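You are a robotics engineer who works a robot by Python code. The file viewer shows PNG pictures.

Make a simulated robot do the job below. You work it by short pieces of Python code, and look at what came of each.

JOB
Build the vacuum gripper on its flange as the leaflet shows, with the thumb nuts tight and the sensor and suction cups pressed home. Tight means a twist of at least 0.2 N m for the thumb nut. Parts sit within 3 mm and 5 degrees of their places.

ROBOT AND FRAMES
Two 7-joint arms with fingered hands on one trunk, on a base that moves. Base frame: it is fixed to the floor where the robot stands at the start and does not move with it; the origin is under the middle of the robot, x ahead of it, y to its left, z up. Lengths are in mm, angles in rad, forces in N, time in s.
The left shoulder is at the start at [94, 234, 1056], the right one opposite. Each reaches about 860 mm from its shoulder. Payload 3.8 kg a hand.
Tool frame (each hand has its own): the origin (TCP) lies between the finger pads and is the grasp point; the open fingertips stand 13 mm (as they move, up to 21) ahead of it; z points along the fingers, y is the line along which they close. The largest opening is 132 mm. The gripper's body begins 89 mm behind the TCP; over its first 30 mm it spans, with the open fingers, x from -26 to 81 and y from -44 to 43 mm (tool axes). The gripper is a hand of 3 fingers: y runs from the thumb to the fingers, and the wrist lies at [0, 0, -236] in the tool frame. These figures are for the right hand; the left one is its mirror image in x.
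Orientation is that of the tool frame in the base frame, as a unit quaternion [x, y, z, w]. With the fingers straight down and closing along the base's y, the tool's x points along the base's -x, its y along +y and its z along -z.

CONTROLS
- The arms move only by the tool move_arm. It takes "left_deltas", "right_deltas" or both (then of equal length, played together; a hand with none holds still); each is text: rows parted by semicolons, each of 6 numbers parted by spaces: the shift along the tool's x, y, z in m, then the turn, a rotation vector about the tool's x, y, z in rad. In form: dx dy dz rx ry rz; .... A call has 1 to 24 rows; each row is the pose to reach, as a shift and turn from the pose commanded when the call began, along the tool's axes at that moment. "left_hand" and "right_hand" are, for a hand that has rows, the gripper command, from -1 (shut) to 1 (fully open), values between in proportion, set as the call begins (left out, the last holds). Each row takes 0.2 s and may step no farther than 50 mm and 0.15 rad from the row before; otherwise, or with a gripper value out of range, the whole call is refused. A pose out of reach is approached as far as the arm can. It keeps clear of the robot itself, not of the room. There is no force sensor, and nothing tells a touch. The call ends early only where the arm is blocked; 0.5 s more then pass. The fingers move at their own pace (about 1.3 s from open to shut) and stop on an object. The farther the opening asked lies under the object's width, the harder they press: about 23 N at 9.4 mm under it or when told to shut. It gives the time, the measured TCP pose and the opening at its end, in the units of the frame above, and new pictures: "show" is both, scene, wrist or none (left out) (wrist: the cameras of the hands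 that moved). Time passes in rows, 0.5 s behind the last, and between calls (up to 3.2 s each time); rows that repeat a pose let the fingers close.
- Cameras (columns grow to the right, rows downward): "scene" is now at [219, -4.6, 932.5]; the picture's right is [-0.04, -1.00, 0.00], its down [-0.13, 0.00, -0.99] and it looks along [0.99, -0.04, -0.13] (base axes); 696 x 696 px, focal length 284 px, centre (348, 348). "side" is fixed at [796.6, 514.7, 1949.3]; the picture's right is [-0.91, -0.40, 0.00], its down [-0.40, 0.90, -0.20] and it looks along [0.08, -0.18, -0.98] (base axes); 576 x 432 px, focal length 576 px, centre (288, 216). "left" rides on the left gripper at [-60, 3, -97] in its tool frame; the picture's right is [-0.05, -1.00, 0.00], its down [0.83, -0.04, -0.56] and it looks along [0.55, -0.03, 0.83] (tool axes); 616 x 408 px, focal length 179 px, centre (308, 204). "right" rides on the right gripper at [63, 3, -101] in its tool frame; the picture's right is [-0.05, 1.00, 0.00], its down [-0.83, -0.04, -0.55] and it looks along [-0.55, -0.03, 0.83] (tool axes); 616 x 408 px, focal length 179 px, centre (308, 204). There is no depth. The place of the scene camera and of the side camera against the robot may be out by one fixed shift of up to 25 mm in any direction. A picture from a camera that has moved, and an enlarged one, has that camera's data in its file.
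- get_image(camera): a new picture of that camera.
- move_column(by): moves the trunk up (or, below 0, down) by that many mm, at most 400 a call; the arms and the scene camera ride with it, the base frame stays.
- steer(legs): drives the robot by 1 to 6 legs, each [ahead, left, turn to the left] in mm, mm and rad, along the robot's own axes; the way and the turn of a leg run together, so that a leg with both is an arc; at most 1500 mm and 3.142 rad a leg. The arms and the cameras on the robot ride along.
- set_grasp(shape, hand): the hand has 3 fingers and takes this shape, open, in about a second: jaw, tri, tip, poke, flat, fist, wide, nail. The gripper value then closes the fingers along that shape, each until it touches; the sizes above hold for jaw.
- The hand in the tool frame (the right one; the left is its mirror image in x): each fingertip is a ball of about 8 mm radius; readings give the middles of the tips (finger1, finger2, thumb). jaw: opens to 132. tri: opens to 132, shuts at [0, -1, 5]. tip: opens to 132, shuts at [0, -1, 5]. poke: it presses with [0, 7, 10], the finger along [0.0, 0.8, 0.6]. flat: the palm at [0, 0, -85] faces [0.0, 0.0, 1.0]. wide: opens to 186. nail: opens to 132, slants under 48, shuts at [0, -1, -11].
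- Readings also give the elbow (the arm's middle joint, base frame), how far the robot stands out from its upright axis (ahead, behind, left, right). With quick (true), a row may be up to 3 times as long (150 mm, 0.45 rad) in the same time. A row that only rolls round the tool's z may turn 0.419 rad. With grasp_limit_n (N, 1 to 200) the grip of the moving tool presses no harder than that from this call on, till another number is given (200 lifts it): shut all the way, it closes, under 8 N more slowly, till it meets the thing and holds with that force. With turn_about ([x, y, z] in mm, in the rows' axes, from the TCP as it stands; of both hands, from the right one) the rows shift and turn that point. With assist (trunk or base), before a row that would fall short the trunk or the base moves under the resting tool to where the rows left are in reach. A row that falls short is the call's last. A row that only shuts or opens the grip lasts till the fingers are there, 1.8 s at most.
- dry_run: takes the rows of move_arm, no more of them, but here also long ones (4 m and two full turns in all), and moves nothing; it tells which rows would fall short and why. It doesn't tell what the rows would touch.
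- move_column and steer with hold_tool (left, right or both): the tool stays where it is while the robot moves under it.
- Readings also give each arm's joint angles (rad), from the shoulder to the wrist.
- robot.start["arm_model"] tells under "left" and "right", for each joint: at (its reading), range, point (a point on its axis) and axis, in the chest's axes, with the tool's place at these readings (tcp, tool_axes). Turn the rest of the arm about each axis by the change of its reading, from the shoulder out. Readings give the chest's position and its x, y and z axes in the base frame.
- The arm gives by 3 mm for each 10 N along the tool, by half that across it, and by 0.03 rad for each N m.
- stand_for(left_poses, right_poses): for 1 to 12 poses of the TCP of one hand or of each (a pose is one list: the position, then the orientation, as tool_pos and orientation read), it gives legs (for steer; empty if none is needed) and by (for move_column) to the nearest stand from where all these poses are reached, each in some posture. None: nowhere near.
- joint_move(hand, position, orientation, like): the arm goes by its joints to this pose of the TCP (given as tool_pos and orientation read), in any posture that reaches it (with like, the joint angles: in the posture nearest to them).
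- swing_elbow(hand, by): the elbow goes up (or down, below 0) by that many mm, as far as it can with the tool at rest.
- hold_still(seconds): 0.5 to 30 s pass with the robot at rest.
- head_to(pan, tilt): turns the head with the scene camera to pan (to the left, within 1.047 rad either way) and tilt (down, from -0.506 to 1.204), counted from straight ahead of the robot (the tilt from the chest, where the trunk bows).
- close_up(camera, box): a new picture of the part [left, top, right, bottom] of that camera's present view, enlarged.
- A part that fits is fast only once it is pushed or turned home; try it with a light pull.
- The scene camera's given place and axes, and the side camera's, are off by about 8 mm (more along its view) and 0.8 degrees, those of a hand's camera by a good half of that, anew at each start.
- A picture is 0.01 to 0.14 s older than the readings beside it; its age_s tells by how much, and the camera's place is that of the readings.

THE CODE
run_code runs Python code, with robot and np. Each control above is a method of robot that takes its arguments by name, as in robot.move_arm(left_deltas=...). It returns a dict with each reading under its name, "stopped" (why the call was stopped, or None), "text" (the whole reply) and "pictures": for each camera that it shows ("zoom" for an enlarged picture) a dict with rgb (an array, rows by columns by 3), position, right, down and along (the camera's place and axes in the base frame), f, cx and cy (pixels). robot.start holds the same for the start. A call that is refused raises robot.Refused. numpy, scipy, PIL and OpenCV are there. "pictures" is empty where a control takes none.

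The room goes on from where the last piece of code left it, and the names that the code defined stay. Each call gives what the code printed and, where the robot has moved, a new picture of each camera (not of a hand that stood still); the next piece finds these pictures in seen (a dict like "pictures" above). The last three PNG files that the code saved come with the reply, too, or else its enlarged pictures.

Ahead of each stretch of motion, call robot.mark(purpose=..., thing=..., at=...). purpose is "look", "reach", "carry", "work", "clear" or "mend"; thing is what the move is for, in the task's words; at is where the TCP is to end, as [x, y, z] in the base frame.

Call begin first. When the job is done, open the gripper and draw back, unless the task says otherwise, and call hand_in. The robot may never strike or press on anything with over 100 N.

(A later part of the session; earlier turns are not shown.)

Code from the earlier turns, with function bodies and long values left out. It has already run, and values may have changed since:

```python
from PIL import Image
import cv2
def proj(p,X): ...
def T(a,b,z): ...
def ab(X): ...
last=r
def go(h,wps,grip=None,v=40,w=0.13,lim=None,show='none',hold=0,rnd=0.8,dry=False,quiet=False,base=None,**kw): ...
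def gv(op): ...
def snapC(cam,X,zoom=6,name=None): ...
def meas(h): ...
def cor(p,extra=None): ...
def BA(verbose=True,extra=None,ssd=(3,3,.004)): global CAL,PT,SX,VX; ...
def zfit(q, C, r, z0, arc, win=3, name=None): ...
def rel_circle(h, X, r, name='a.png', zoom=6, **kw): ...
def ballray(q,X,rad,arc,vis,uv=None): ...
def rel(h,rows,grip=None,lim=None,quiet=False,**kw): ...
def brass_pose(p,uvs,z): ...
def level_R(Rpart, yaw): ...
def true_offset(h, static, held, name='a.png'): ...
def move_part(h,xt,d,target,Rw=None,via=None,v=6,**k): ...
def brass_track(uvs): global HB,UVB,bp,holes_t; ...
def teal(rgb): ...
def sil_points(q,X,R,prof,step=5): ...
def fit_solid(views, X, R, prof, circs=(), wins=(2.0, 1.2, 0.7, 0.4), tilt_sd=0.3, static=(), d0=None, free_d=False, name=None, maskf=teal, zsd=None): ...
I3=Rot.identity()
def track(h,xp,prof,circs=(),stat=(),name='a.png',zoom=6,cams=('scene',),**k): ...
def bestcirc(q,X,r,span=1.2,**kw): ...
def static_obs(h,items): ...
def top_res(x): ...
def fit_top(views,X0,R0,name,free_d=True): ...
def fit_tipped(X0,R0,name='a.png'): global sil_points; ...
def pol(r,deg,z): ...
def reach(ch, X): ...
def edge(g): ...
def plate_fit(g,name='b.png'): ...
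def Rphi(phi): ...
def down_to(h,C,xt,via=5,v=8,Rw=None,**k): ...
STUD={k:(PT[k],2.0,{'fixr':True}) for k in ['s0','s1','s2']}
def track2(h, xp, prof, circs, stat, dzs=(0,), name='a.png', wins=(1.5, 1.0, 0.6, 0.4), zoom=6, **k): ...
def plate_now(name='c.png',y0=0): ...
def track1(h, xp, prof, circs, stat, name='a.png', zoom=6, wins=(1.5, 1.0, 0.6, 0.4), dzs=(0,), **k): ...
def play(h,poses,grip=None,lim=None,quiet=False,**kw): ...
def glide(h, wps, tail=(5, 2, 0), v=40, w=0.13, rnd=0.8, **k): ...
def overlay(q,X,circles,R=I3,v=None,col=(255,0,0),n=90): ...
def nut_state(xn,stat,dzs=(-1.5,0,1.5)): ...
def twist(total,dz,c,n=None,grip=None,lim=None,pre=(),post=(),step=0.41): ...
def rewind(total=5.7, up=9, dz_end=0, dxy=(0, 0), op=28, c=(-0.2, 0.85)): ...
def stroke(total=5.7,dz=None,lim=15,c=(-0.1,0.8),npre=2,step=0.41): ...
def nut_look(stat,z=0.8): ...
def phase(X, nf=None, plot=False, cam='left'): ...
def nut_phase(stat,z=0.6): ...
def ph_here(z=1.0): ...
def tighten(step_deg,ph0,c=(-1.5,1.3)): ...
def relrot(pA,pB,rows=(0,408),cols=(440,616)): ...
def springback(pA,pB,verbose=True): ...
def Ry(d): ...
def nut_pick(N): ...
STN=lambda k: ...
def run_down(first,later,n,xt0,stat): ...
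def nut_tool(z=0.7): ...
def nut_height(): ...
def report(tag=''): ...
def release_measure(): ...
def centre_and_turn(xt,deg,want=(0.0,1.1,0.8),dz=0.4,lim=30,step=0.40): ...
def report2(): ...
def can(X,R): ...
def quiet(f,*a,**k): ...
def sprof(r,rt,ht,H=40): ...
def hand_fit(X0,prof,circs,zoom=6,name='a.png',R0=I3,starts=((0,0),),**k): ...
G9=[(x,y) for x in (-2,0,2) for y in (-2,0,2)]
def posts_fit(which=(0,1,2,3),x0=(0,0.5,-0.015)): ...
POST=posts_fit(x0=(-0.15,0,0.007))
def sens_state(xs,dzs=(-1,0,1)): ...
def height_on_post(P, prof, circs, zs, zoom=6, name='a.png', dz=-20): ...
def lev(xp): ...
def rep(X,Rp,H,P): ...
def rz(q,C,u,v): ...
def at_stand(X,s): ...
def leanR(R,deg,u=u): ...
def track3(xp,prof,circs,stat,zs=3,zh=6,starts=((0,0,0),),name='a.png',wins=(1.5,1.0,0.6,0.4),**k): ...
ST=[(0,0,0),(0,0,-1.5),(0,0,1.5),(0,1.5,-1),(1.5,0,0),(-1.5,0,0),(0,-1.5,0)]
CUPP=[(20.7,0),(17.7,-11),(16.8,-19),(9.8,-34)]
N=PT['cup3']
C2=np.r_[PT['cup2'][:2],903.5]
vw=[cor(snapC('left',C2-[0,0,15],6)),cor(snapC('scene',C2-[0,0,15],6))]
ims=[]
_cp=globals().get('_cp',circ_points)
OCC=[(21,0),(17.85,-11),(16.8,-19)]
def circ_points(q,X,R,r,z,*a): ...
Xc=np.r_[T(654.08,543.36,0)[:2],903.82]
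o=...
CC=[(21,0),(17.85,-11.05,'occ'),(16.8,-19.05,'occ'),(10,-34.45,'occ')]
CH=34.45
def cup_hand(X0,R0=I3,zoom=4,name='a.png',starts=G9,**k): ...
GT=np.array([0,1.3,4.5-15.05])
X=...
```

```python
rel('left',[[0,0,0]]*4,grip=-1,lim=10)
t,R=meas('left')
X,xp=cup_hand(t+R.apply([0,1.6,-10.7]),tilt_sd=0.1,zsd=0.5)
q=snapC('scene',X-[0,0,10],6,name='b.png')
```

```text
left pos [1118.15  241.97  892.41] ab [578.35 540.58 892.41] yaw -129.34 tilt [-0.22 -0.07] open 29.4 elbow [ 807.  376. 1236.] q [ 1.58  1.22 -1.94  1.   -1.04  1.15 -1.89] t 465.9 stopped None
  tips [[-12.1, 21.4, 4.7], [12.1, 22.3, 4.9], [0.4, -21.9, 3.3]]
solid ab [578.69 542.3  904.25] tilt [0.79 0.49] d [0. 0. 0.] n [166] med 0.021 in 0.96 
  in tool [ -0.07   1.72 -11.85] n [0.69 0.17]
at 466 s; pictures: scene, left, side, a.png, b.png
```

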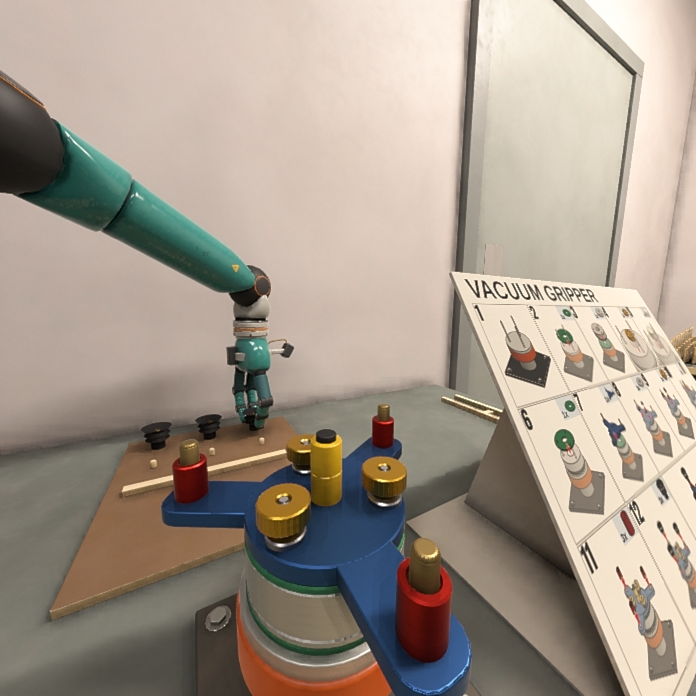

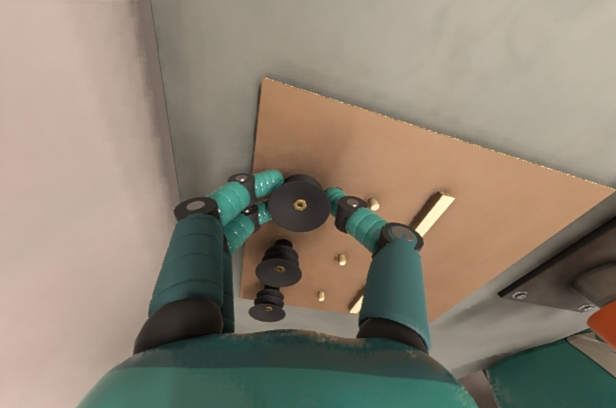

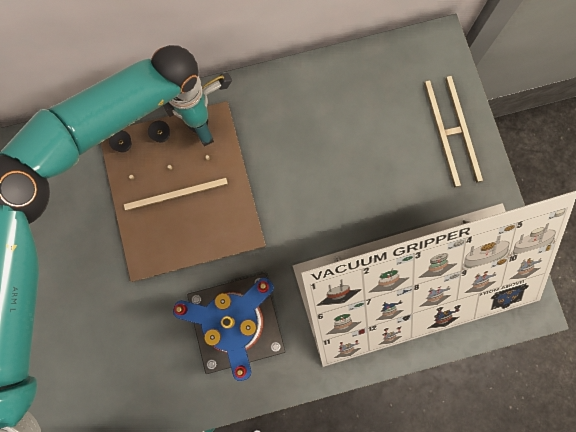

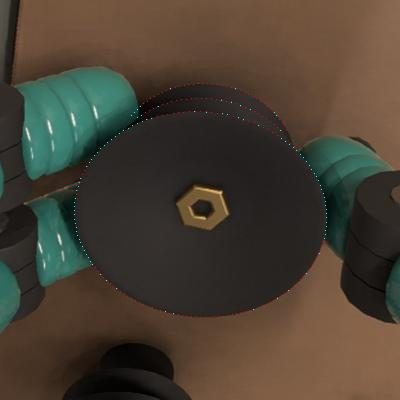

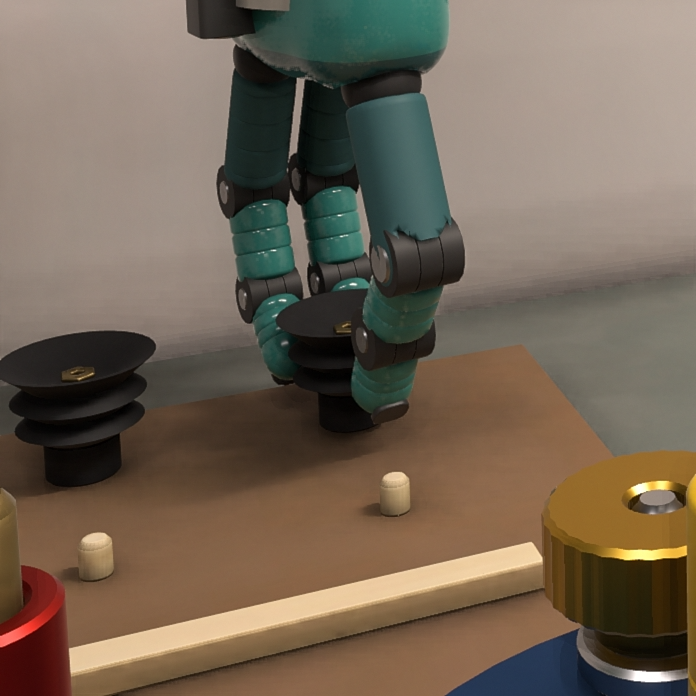

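```python
def ctrack(xp,stat,zs=2.5,zh=4,starts=ST,name='a.png',wins=(1.5,1.0,0.6,0.4),d0=np.zeros(3),**k):
    t,R=meas('left');X0=t+R.apply(xp[0]);Xm=X0+(R*xp[1]).apply([0,0,-15]);vw=[cor(snapC('left',Xm,zh)),cor(snapC('scene',Xm,zs))]
    st=static_obs('left',stat);res=[];k.setdefault('tilt_sd',0.1)
    for i,s in enumerate(starts):
        s=np.array(s,float)+d0
        o,txt=quiet(fit_solid,vw,X0+s,R*xp[1],None,CC,free_d=True,d0=s,static=st,name='tmp%d.jpg'%i,wins=wins,**k)
        n=eval(txt.split(' n ')[1].split(' med')[0]);sc=float(txt.split()[-1])*sum(n);res.append((sc,i,o,txt))
    res.sort(key=lambda x:-x[0])
    for x in res[:3]: print('  ',round(x[0]),x[3])
    sc,i,(X,Rw,d),txt=res[0];Image.open('tmp%d.jpg'%i).save(name)
    xp=(R.inv().apply(X-d-t),R.inv()*Rw);print('in tool',xp[0],np.degrees(xp[1].apply([0,0,1])[:2]));return X,Rw,d,xp
P=POST[3]; t,R=meas('left'); Rw=level_R(xp[1],np.radians(-51.5-62)); xt=xp[0]
tp=np.r_[P[:2],1016.7+5+CH]-Rw.apply(xt)
wps=[(t+[0,0,45],R),(T(605,400,1020),Rw),(T(618,260,1062),Rw),(T(610,135,1062),Rw),(tp+[0,0,6],Rw),(tp,Rw)]
robot.mark(purpose='carry',thing='suction cup',at=[float(v) for v in np.r_[tp[:2],1028]])
go('left',wps,v=38,hold=2)
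print(last['chest position'],last['left_fingertips'])
X,Rp,d,xp=ctrack(xp,[STUD['s1'],STUD['s2']]); rep(X,Rp,CH,P)
```

```text
left pos [ 847.97  616.7  1046.82] ab [ 600.19   79.13 1046.82] yaw -113.77 tilt [0.51 0.63] open 29.3 elbow [ 770.  293. 1399.] q [ 2.28  1.05 -1.84  2.28 -1.09  1.13 -0.1 ] t 470.4 stopped None
  err [ 0.83 -1.47  2.53] [ 0.07 -0.07 -0.26]
[877.0, 946.9, 1183.8] [[-12.1, 21.4, 4.7], [12.1, 22.3, 4.9], [0.4, -21.9, 3.3]]
  static [0.57 1.32] 0.02
  static [0.78 1.47] 0.02
   435 solid ab [ 601.54   79.92 1059.57] tilt [-0.2  -0.79] d [0.35 1.32 0.7 ] n [158, 295] med 0.033 in 0.96
   433 solid ab [ 601.54   79.92 1059.57] tilt [-0.21 -0.79] d [0.35 1.33 0.69] n [156, 295] med 0.031 in 0.96
   430 solid ab [ 601.54   79.92 1059.57] tilt [-0.21 -0.79] d [0.35 1.32 0.7 ] n [158, 295] med 0.032 in 0.95
in tool [ -0.36   1.59 -12.05] [-0.03  0.34]
bottom rel post [0.87 0.57] z 1025.12 top rel [0.48 0.87] tilt [-0.2  -0.79]
at 470 s; pictures: scene, left, side, a.png
```

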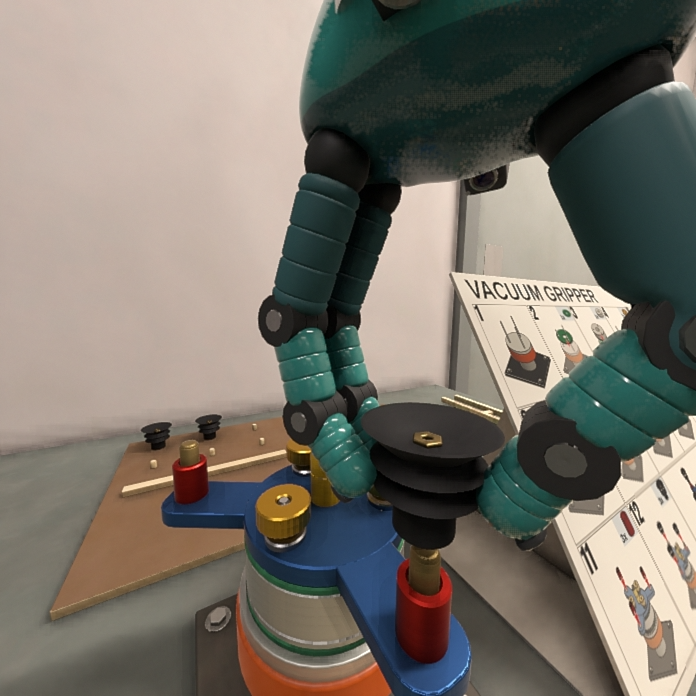

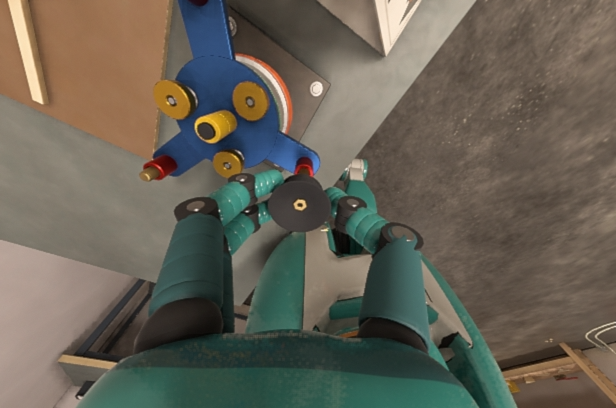

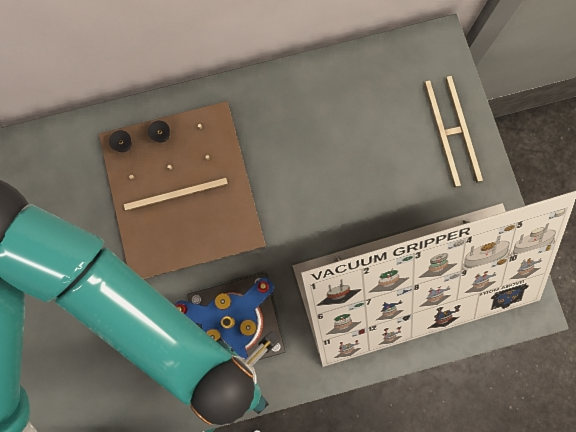

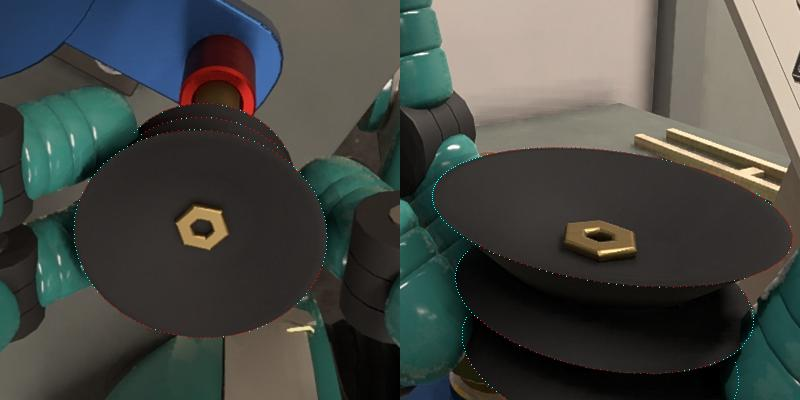

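```python
Rw=lev(xp)
move_part('left',xp[0],d,np.r_[P[:2]+(X-P)[:2]*0.2,1016.7+1.2+CH],Rw=Rw,v=3,hold=1)
X,Rp,d,xp=ctrack(xp,[STUD['s1'],STUD['s2']],d0=d); rep(X,Rp,CH,P);print(last['chest position'])
```

```text
left pos [ 846.01  617.98 1040.65] ab [ 599.45   76.91 1040.65] yaw -113.52 tilt [ 0.26 -0.15] open 27.6 elbow [ 766.  292. 1404.] q [ 2.27  1.04 -1.85  2.3  -1.13  1.11 -0.07] t 471.5 stopped None
  err [-1.18  1.15  1.06] [0.01 0.04 0.25]
  static [ 0.59 -0.61] 0.01
  static [ 0.45 -0.9 ] 0.02
   404 solid ab [ 599.63   78.47 1051.6 ] tilt [-0.99  0.65] d [ 0.91 -0.64 -0.73] n [147, 265] med 0.038 in 0.98
   404 solid ab [ 599.63   78.47 1051.6 ] tilt [-0.99  0.64] d [ 0.91 -0.64 -0.72] n [147, 265] med 0.039 in 0.98
   403 solid ab [ 599.63   78.47 1051.6 ] tilt [-0.99  0.65] d [ 0.91 -0.64 -0.72] n [147, 264] med 0.038 in 0.98
in tool [ -0.36   0.43 -11.67] [ 0.17 -0.87]
bottom rel post [-1.21  0.1 ] z 1017.15 top rel [-1.43 -0.58] tilt [-0.99  0.65]
[877.1, 946.9, 1183.8]
at 472 s; pictures: scene, left, side, a.png
```

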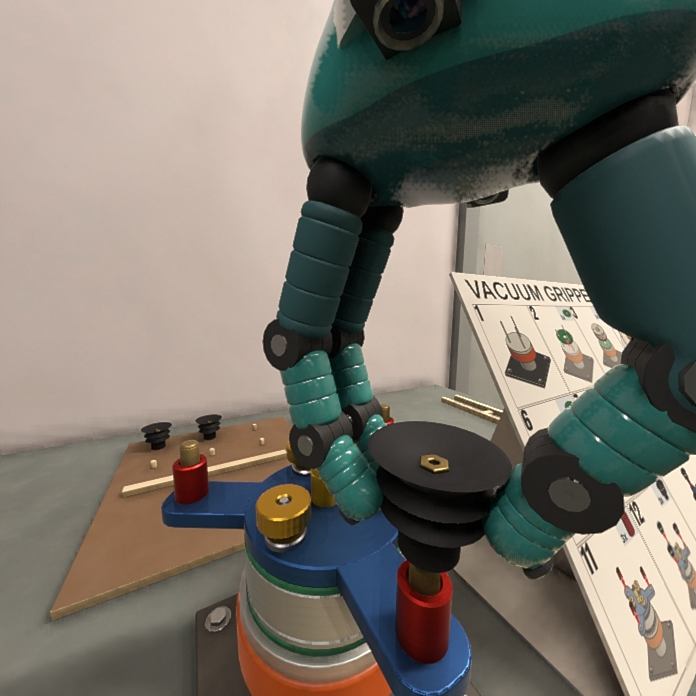

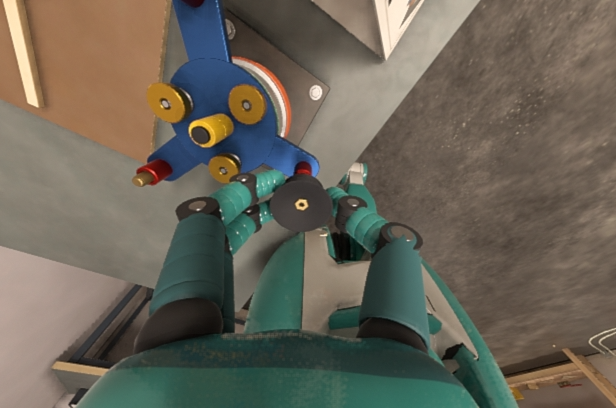

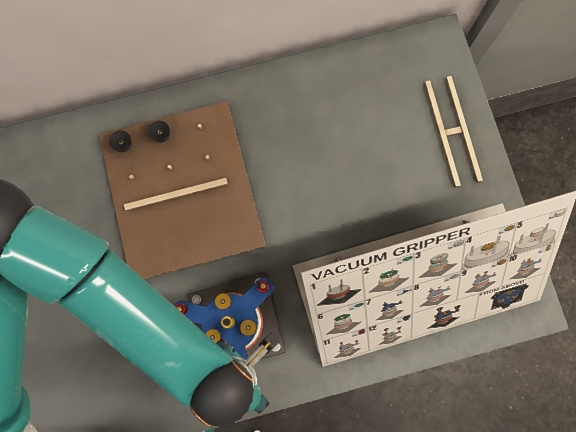

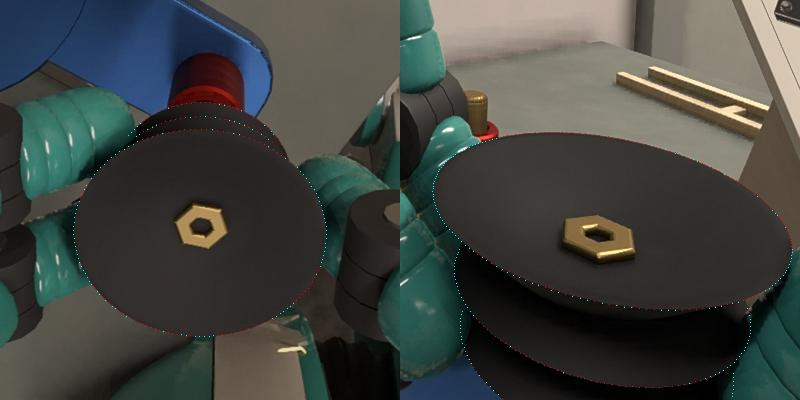

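```python
t,R=meas('left'); bot=X+Rp.apply([0,0,-CH]); e=np.r_[(P-(0.6*bot+0.4*X))[:2],0]*0.75
go('left',[(t+e+[0,0,-1.0],R),(t+e+[0,0,-6],R)],v=2,rnd=0)
X,Rp,d,xp=ctrack(xp,[STUD['s1'],STUD['s2']],d0=d); rep(X,Rp,CH,P);print(last['chest position'],last['left_fingertips'])
```

```text
left pos [ 845.35  617.14 1034.28] ab [ 598.41   77.15 1034.28] yaw -113.51 tilt [ 0.28 -0.23] open 22.8 elbow [ 760.  292. 1395.] q [ 2.26  1.03 -1.85  2.3  -1.14  1.1  -0.06] t 472.8 stopped None
  err [-1.51 -1.34 -0.37] [-0.08 -0.03  0.01]
  static [1.29 0.7 ] 0.02
  static [1.39 0.6 ] 0.02
   351 solid ab [ 599.93   79.68 1047.92] tilt [-0.09 -0.77] d [ 1.48  0.65 -0.13] n [125, 237] med 0.038 in 0.97
   347 solid ab [ 599.93   79.68 1047.92] tilt [-0.1  -0.75] d [ 1.48  0.64 -0.13] n [125, 236] med 0.034 in 0.96
   343 solid ab [ 599.92   79.65 1047.92] tilt [-0.16 -0.68] d [ 1.47  0.64 -0.12] n [127, 234] med 0.036 in 0.95
in tool [ -1.06   1.93 -13.75] [-0.84  0.57]
bottom rel post [-0.8  0.3] z 1013.48 top rel [-1.13  0.63] tilt [-0.09 -0.77]
[877.0, 946.9, 1183.8] [[-11.7, 18.7, 5.3], [12.2, 17.6, 4.1], [-0.1, -17.5, 2.7]]
at 473 s; pictures: scene, left, side, a.png
```

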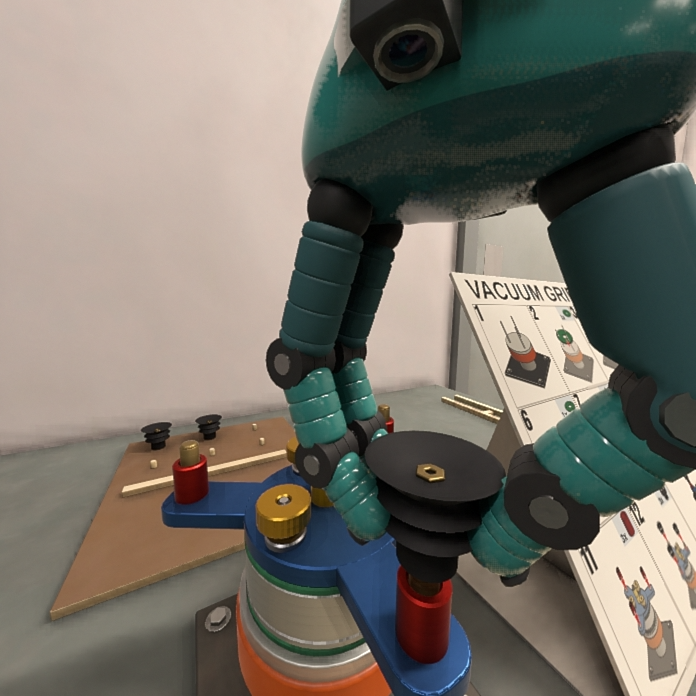

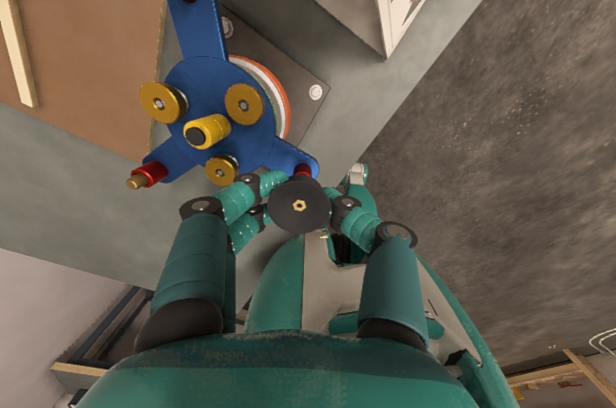

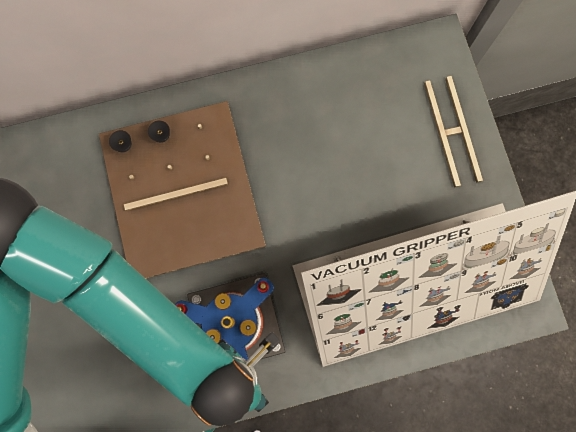

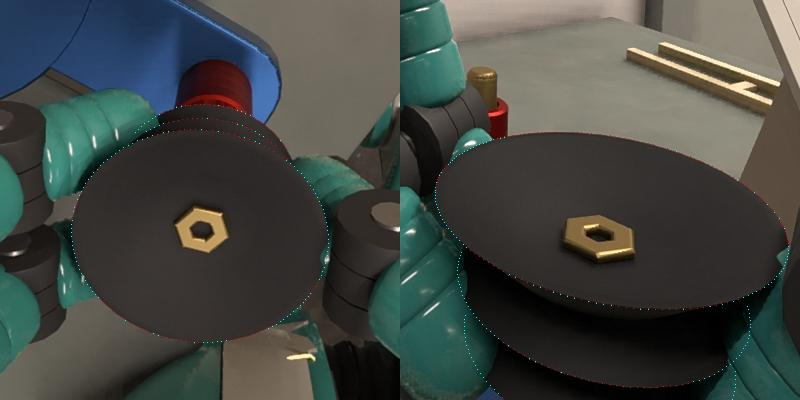

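```python
t,R=meas('left'); e=np.r_[(P-X)[:2],0]*0.8
robot.mark(purpose='work',thing='suction cup',at=[float(v) for v in t+[0,0,-8]])
go('left',[(t+e+[0,0,-1.5],R),(t+e+[0,0,-6],R)],v=2,rnd=0)
X,Rp,d,xp=ctrack(xp,[STUD['s1'],STUD['s2']],d0=d,starts=ST+[(0,0,3),(0,0,4.5)]); rep(X,Rp,CH,P);print(last['chest position'],last['left_fingertips'])
```

```text
left pos [ 846.45  618.09 1027.75] ab [ 599.86   77.1  1027.75] yaw -113.69 tilt [ 0.36 -0.4 ] open 22.3 elbow [ 762.  289. 1396.] q [ 2.26  1.02 -1.86  2.31 -1.16  1.08 -0.04] t 473.9 stopped None
  err [ 0.71 -0.02 -0.54] [-0.17 -0.07 -0.18]
  static [0.87 1.43] 0.02
  static [1.07 1.57] 0.02
   339 solid ab [ 601.63   78.62 1042.41] tilt [0.69 0.72] d [0.7  1.45 0.57] n [130, 231] med 0.033 in 0.94
   338 solid ab [ 601.63   78.63 1042.41] tilt [0.7  0.72] d [0.7  1.45 0.57] n [130, 233] med 0.034 in 0.93
   338 solid ab [ 601.64   78.63 1042.41] tilt [0.71 0.72] d [0.71 1.45 0.57] n [130, 233] med 0.035 in 0.93
in tool [ -0.81   2.24 -14.07] [0.71 0.82]
bottom rel post [-0.02 -0.34] z 1007.96 top rel [ 0.57 -0.43] tilt [0.69 0.72]
[877.0, 946.6, 1183.8] [[-11.7, 18.7, 5.3], [12.2, 17.6, 4.1], [-0.1, -17.5, 2.7]]
at 474 s; pictures: scene, left, side, a.png
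```

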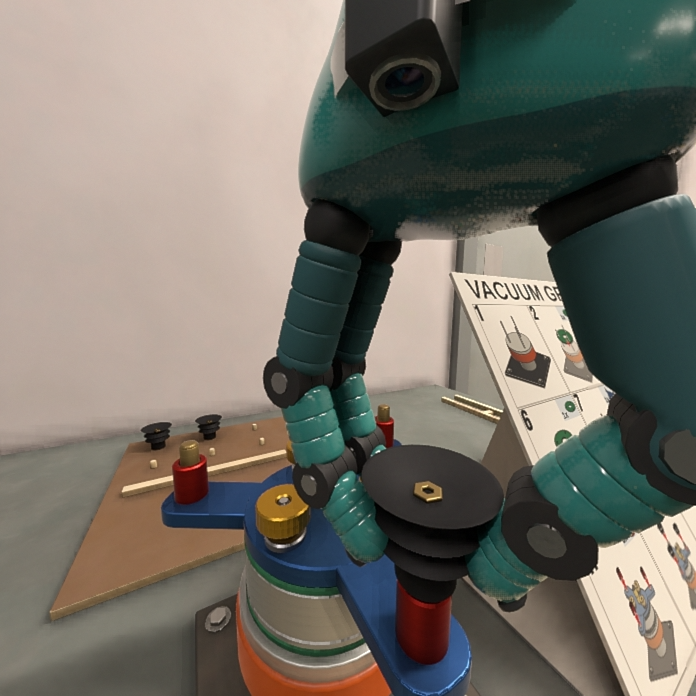

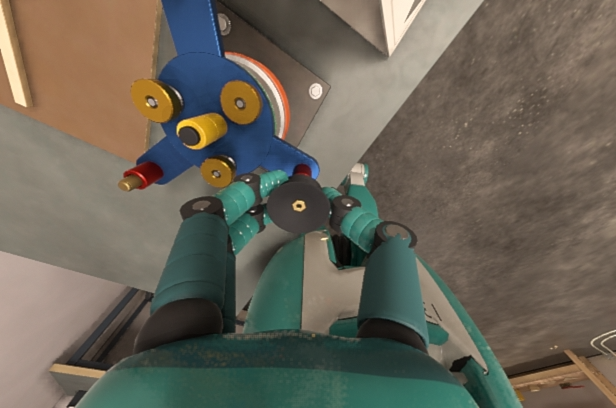

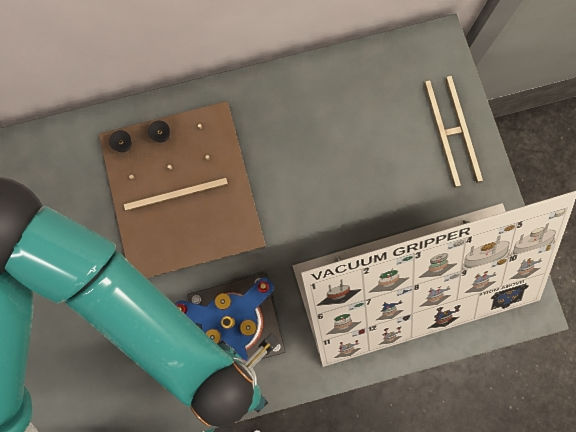

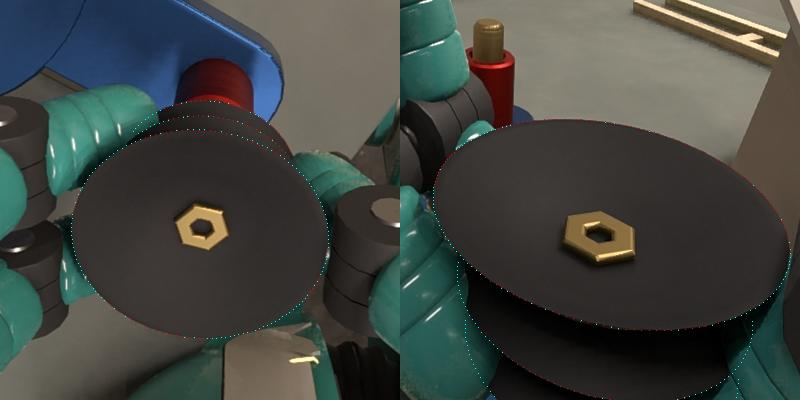

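```python
t,R=meas('left'); e=np.r_[(P-X)[:2],0]*0.3
go('left',[(t+e+[0,0,-7],R)],v=2,rnd=0)
X,Rp,d,xp=ctrack(xp,[STUD['s1'],STUD['s2']],d0=d,starts=ST+[(0,0,3),(0,0,4.5)]); rep(X,Rp,CH,P);print(last['chest position'],last['left_fingertips'])
q=snapC('scene',np.r_[P[:2],1012],3,name='b.png')
```

```text
left pos [ 846.62  619.73 1020.96] ab [ 601.02   75.92 1020.96] yaw -113.53 tilt [ 0.19 -0.11] open 20.9 elbow [ 754.  286. 1396.] q [ 2.26  1.02 -1.88  2.32 -1.18  1.06 -0.03] t 475.4 stopped None
  err [0.22 1.85 0.21] [0.29 0.16 0.16]
  static [0.36 0.32] 0.02
  static [0.2  0.03] 0.02
   184 solid ab [ 602.16   77.18 1041.02] tilt [-0.89  3.44] d [ 1.78  5.28 -1.1 ] n [112, 211] med 0.119 in 0.57
   133 solid ab [ 600.38   79.86 1036.8 ] tilt [1.52 1.25] d [ 0.76  0.25 -0.85] n [84, 98] med 0.070 in 0.73
   127 solid ab [ 601.24   79.18 1034.33] tilt [-0.02  3.54] d [ 0.7   0.24 -0.75] n [80, 91] med 0.052 in 0.74
in tool [ -5.15   2.21 -21.15] [ 2.78 -1.97]
bottom rel post [0.23 0.08] z 1006.64 top rel [ 1.1  -1.87] tilt [-0.89  3.44]
[876.6, 946.5, 1183.6] [[-12.1, 14.8, 3.4], [12.3, 14.5, 3.2], [-0.5, -17.3, 2.9]]
at 475 s; pictures: scene, left, side, a.png, b.png
```

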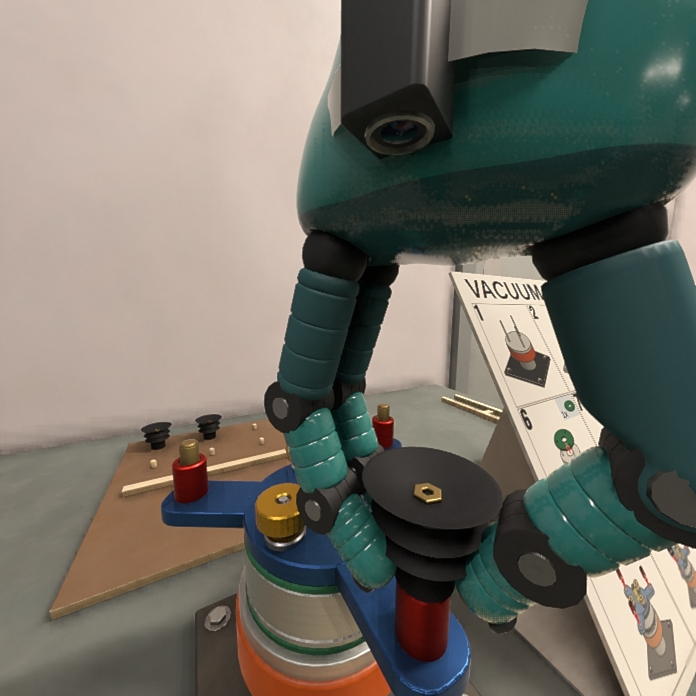

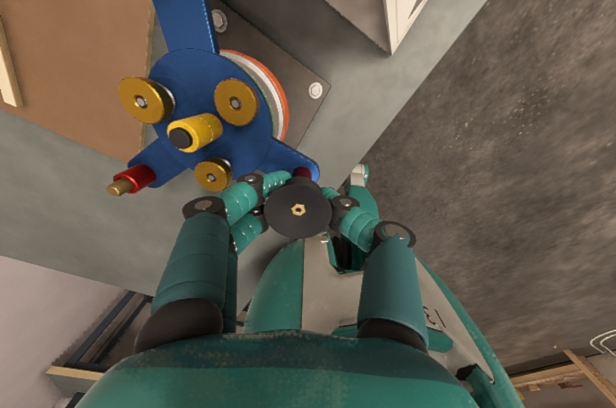

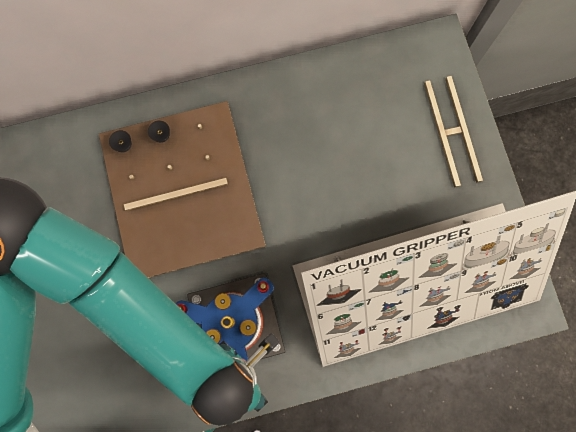

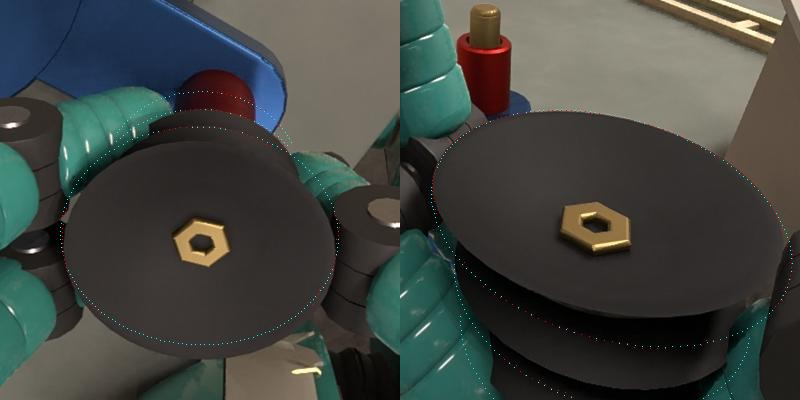

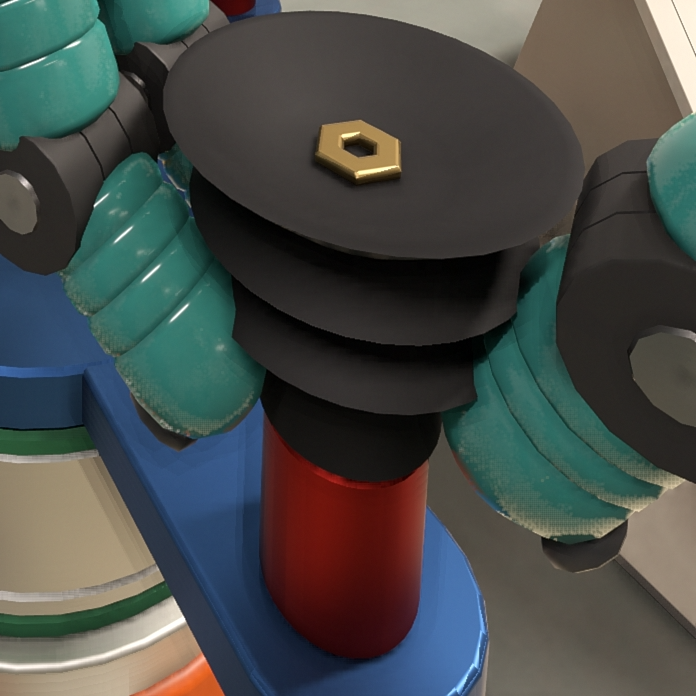

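```python
def cup_height(P,zs=(1039.5,1040.5,1041.5,1042.5,1043.5),zoom=2.5,name='a.png'):
    q=cor(snapC('scene',np.r_[P[:2],1022],zoom));best=None
    for z in zs:
        (X,Rw,_),txt=quiet(fit_solid,[q],np.r_[P[:2],z],I3,None,CC,wins=(1.0,.6,.35),tilt_sd=0.03,name='tmp0.jpg');sc=float(txt.split()[-1])*eval(txt.split(' n ')[1].split(' med')[0])[0]
        if best is None or sc>best[0]: best=(sc,X,Rw,txt)
    sc,X,Rw,txt=best;o=q['position'];bot=X+Rw.apply([0,0,-CH]);dr=bot-o;k=((P-o)[:2]@dr[:2])/(dr[:2]@dr[:2]);Y=o+k*dr
    print(txt);print('  free: bottom z %.2f rel'%bot[2],(ab(bot)-ab(P))[:2],' on axis: bottom z %.2f side %.2f'%(Y[2],np.linalg.norm((Y-P)[:2])))
    q2=dict(q);q2['rgb']=(255*(q['rgb']/255.)**0.6).astype(np.uint8);v=q2['rgb']
    for c in CC:
        for u_,w_ in proj(q,X+Rw.apply(circ_points(q,X,Rw,*c)[0][::2])): cv2.circle(v,(int(round(u_)),int(round(w_))),1,(0,255,255),-1)
    v=overlay(q2,np.r_[P[:2],1005.5],[(8.2,0),(8.2,-21.9)],v=v,n=30,col=(255,255,0))
    Image.fromarray(v).save(name);return X,Rw,Y[2]
Xc,Rc,zb=cup_height(P)
t,R=meas('left');print('cup in tool',R.inv().apply(Xc-t))
```

```text
solid ab [ 600.81   79.14 1040.85] tilt [-0.04  0.1 ] d [0. 0. 0.] n [260] med 0.030 in 0.97
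  free: bottom z 1006.40 rel [-0.28  0.15]  on axis: bottom z 1006.71 side 0.09
cup in tool [ -1.71   2.83 -19.88]
at 475 s; pictures: a.png
```

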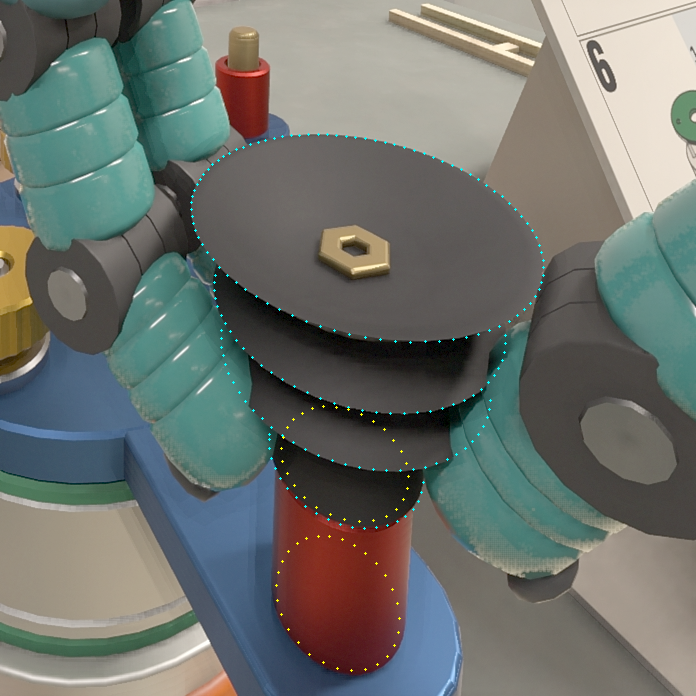

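```python
t,R=meas('left'); Rw=Rphi(62)
dd=np.array([0.3,0.3,0])
tp=np.r_[P[:2],1061]-Rw.apply([0,2.2,0])-dd
robot.mark(purpose='reach',thing='suction cup',at=[float(v) for v in tp+[0,0,-6]])
play('left',[(t,R),(t,R),(np.r_[tp[:2],t[2]+3],Rw),(tp+[0,0,-22],Rw),(tp+[0,0,-6],Rw),(tp,Rw)],grip=gv(52))
rel('left',[[0,0,0]]*2,grip=-1,lim=20)
Xc,Rc,zb=cup_height(P)
t,R=meas('left');print('cup in tool',R.inv().apply(Xc-t))
```

```text
left pos [ 846.27  615.49 1061.36] ab [ 598.11   79.01 1061.36] yaw -113.54 tilt [ 0.28 -0.25] open 51.9 elbow [ 776.  291. 1405.] q [ 2.31  1.07 -1.82  2.28 -1.07  1.16 -0.11] t 478.0 stopped None
  err [-0.02 -2.39  0.36] [-0.25 -0.28 -0.04]
left pos [ 846.37  615.71 1061.09] ab [ 598.32   78.91 1061.09] yaw -113.56 tilt [ 0.33 -0.24] open 0.1 elbow [ 776.  291. 1405.] q [ 2.31  1.07 -1.82  2.28 -1.07  1.16 -0.11] t 480.7 stopped None
  tips [[-12.4, 2.0, 4.1], [12.5, 2.3, 4.3], [-0.2, -1.5, 2.1]]
solid ab [ 600.91   78.96 1040.83] tilt [ 0.02 -0.16] d [0. 0. 0.] n [327] med 0.040 in 0.88
  free: bottom z 1006.38 rel [-0.1  -0.17]  on axis: bottom z 1006.33 side 0.19
cup in tool [ 2.29  1.12 20.26]
at 481 s; pictures: scene, left, side, a.png
```

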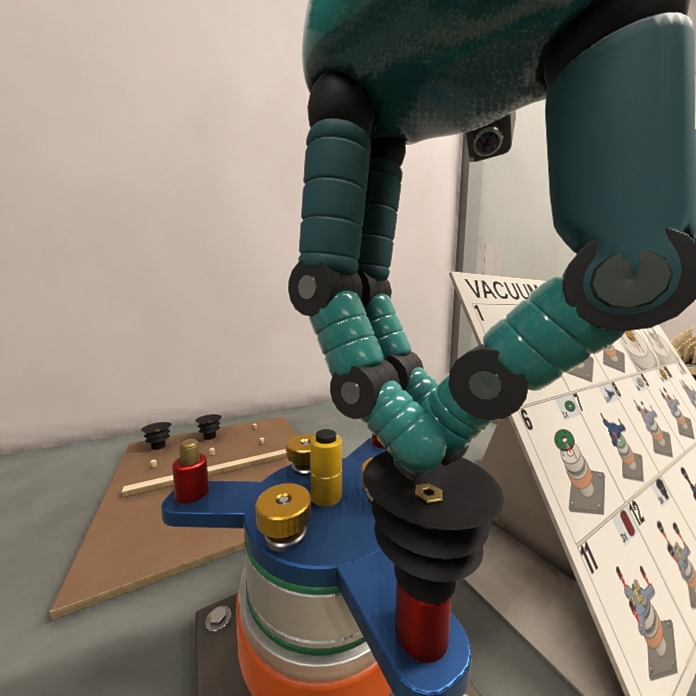

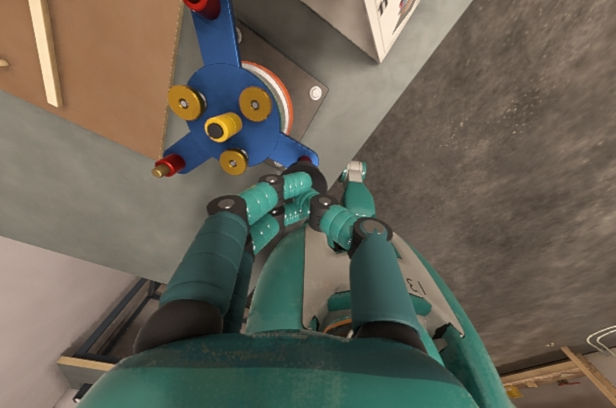

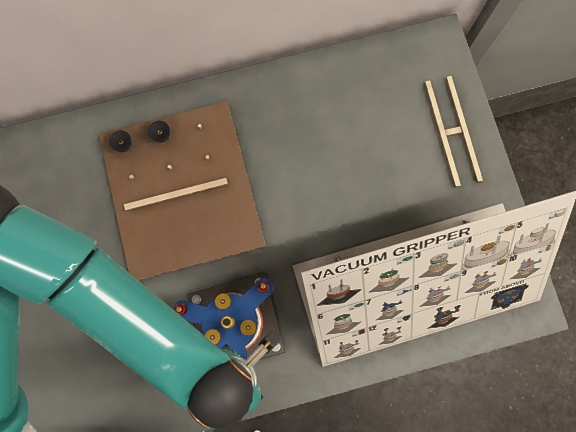

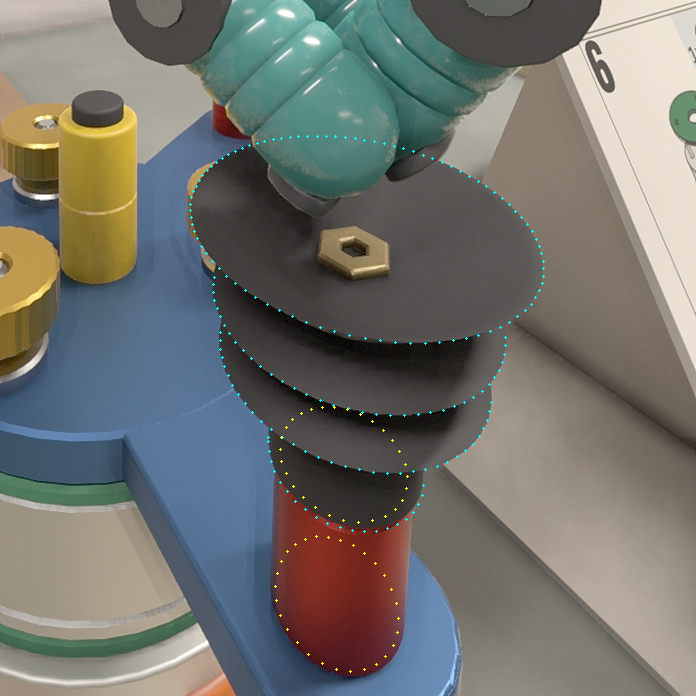

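```python
t,R=meas('left'); tp=np.r_[Xc[:2],0]-R.apply([0,2.5,0]); tp[2]=1048
robot.mark(purpose='work',thing='suction cup',at=[float(v) for v in tp])
go('left',[(np.r_[tp[:2],1057.5],R),(tp,R)],v=3,rnd=0)
Xc,Rc,zb=cup_height(P)
t,R=meas('left');print('cup in tool',R.inv().apply(Xc-t),last['left_fingertips'],last['chest position'])
```

```text
left pos [ 845.74  620.29 1053.59] ab [ 600.67   74.93 1053.59] yaw -113.52 tilt [ 0.27 -0.32] open 0.1 elbow [ 770.  289. 1403.] q [ 2.29  1.05 -1.82  2.29 -1.09  1.14 -0.08] t 482.3 stopped None
  err [-0.4   2.01  5.59] [-0.08  0.06  0.04]
solid ab [ 600.83   79.01 1040.74] tilt [-0.03 -0.07] d [0. 0. 0.] n [301] med 0.041 in 0.88
  free: bottom z 1006.29 rel [-0.19 -0.06]  on axis: bottom z 1006.39 side 0.18
cup in tool [-1.74  3.59 12.88] [[-12.8, 2.4, 3.2], [12.3, 2.3, 2.2], [-0.2, -1.5, 2.1]] [877.3, 946.9, 1183.7]
at 482 s; pictures: scene, left, side, a.png
```

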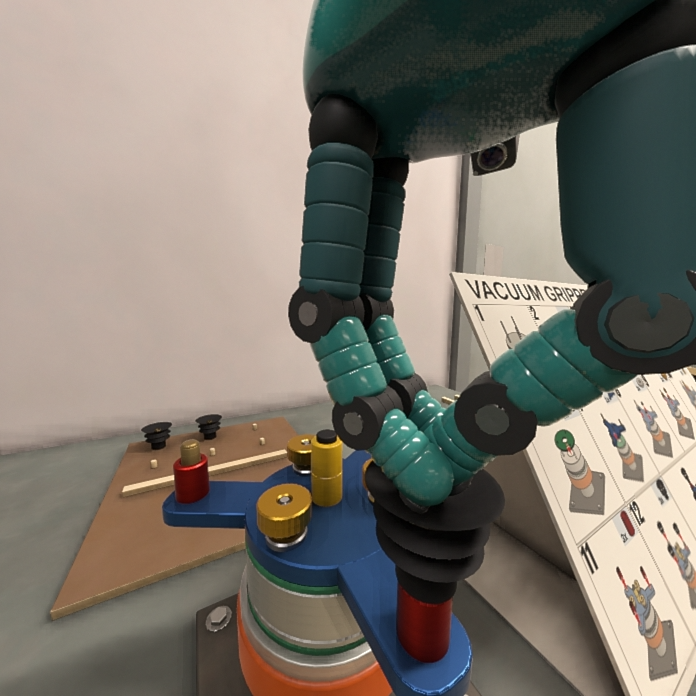

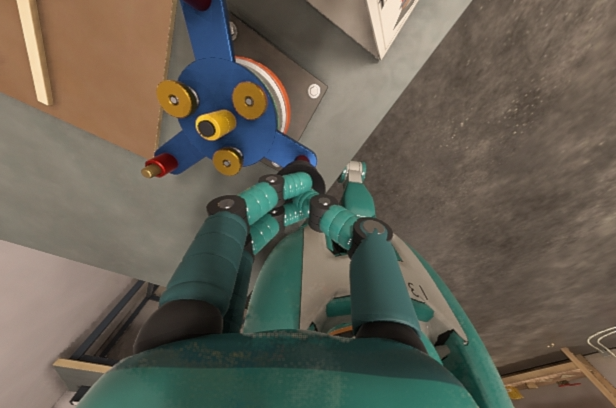

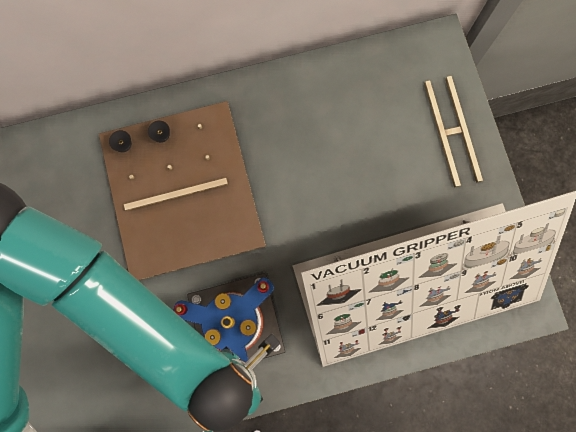

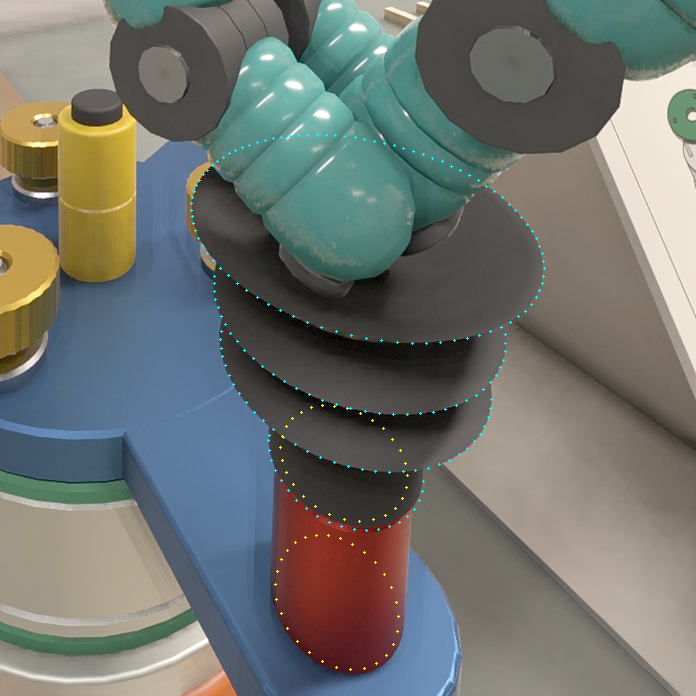

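```python
rel('left',[[0,0,1.5],[0,0,3]])
Xc,Rc,zb=cup_height(P)
t,R=meas('left');print('cup in tool',R.inv().apply(Xc-t),last['chest position'])
```

```text
left pos [ 845.12  618.34 1053.82] ab [ 598.98   76.07 1053.82] yaw -113.47 tilt [ 0.11 -0.54] open 0.1 elbow [ 771.  288. 1406.] q [ 2.3   1.05 -1.84  2.29 -1.09  1.12 -0.09] t 483.2 stopped None
  tips [[-12.8, 2.4, 3.2], [12.3, 2.3, 2.2], [-0.2, -1.5, 2.1]]
solid ab [ 600.86   78.92 1040.62] tilt [-0.04 -0.2 ] d [0. 0. 0.] n [294] med 0.036 in 0.88
  free: bottom z 1006.17 rel [-0.11 -0.21]  on axis: bottom z 1006.10 side 0.22
cup in tool [ 0.42  3.32 13.21] [879.0, 948.4, 1186.7]
at 483 s; pictures: scene, side, a.png
```

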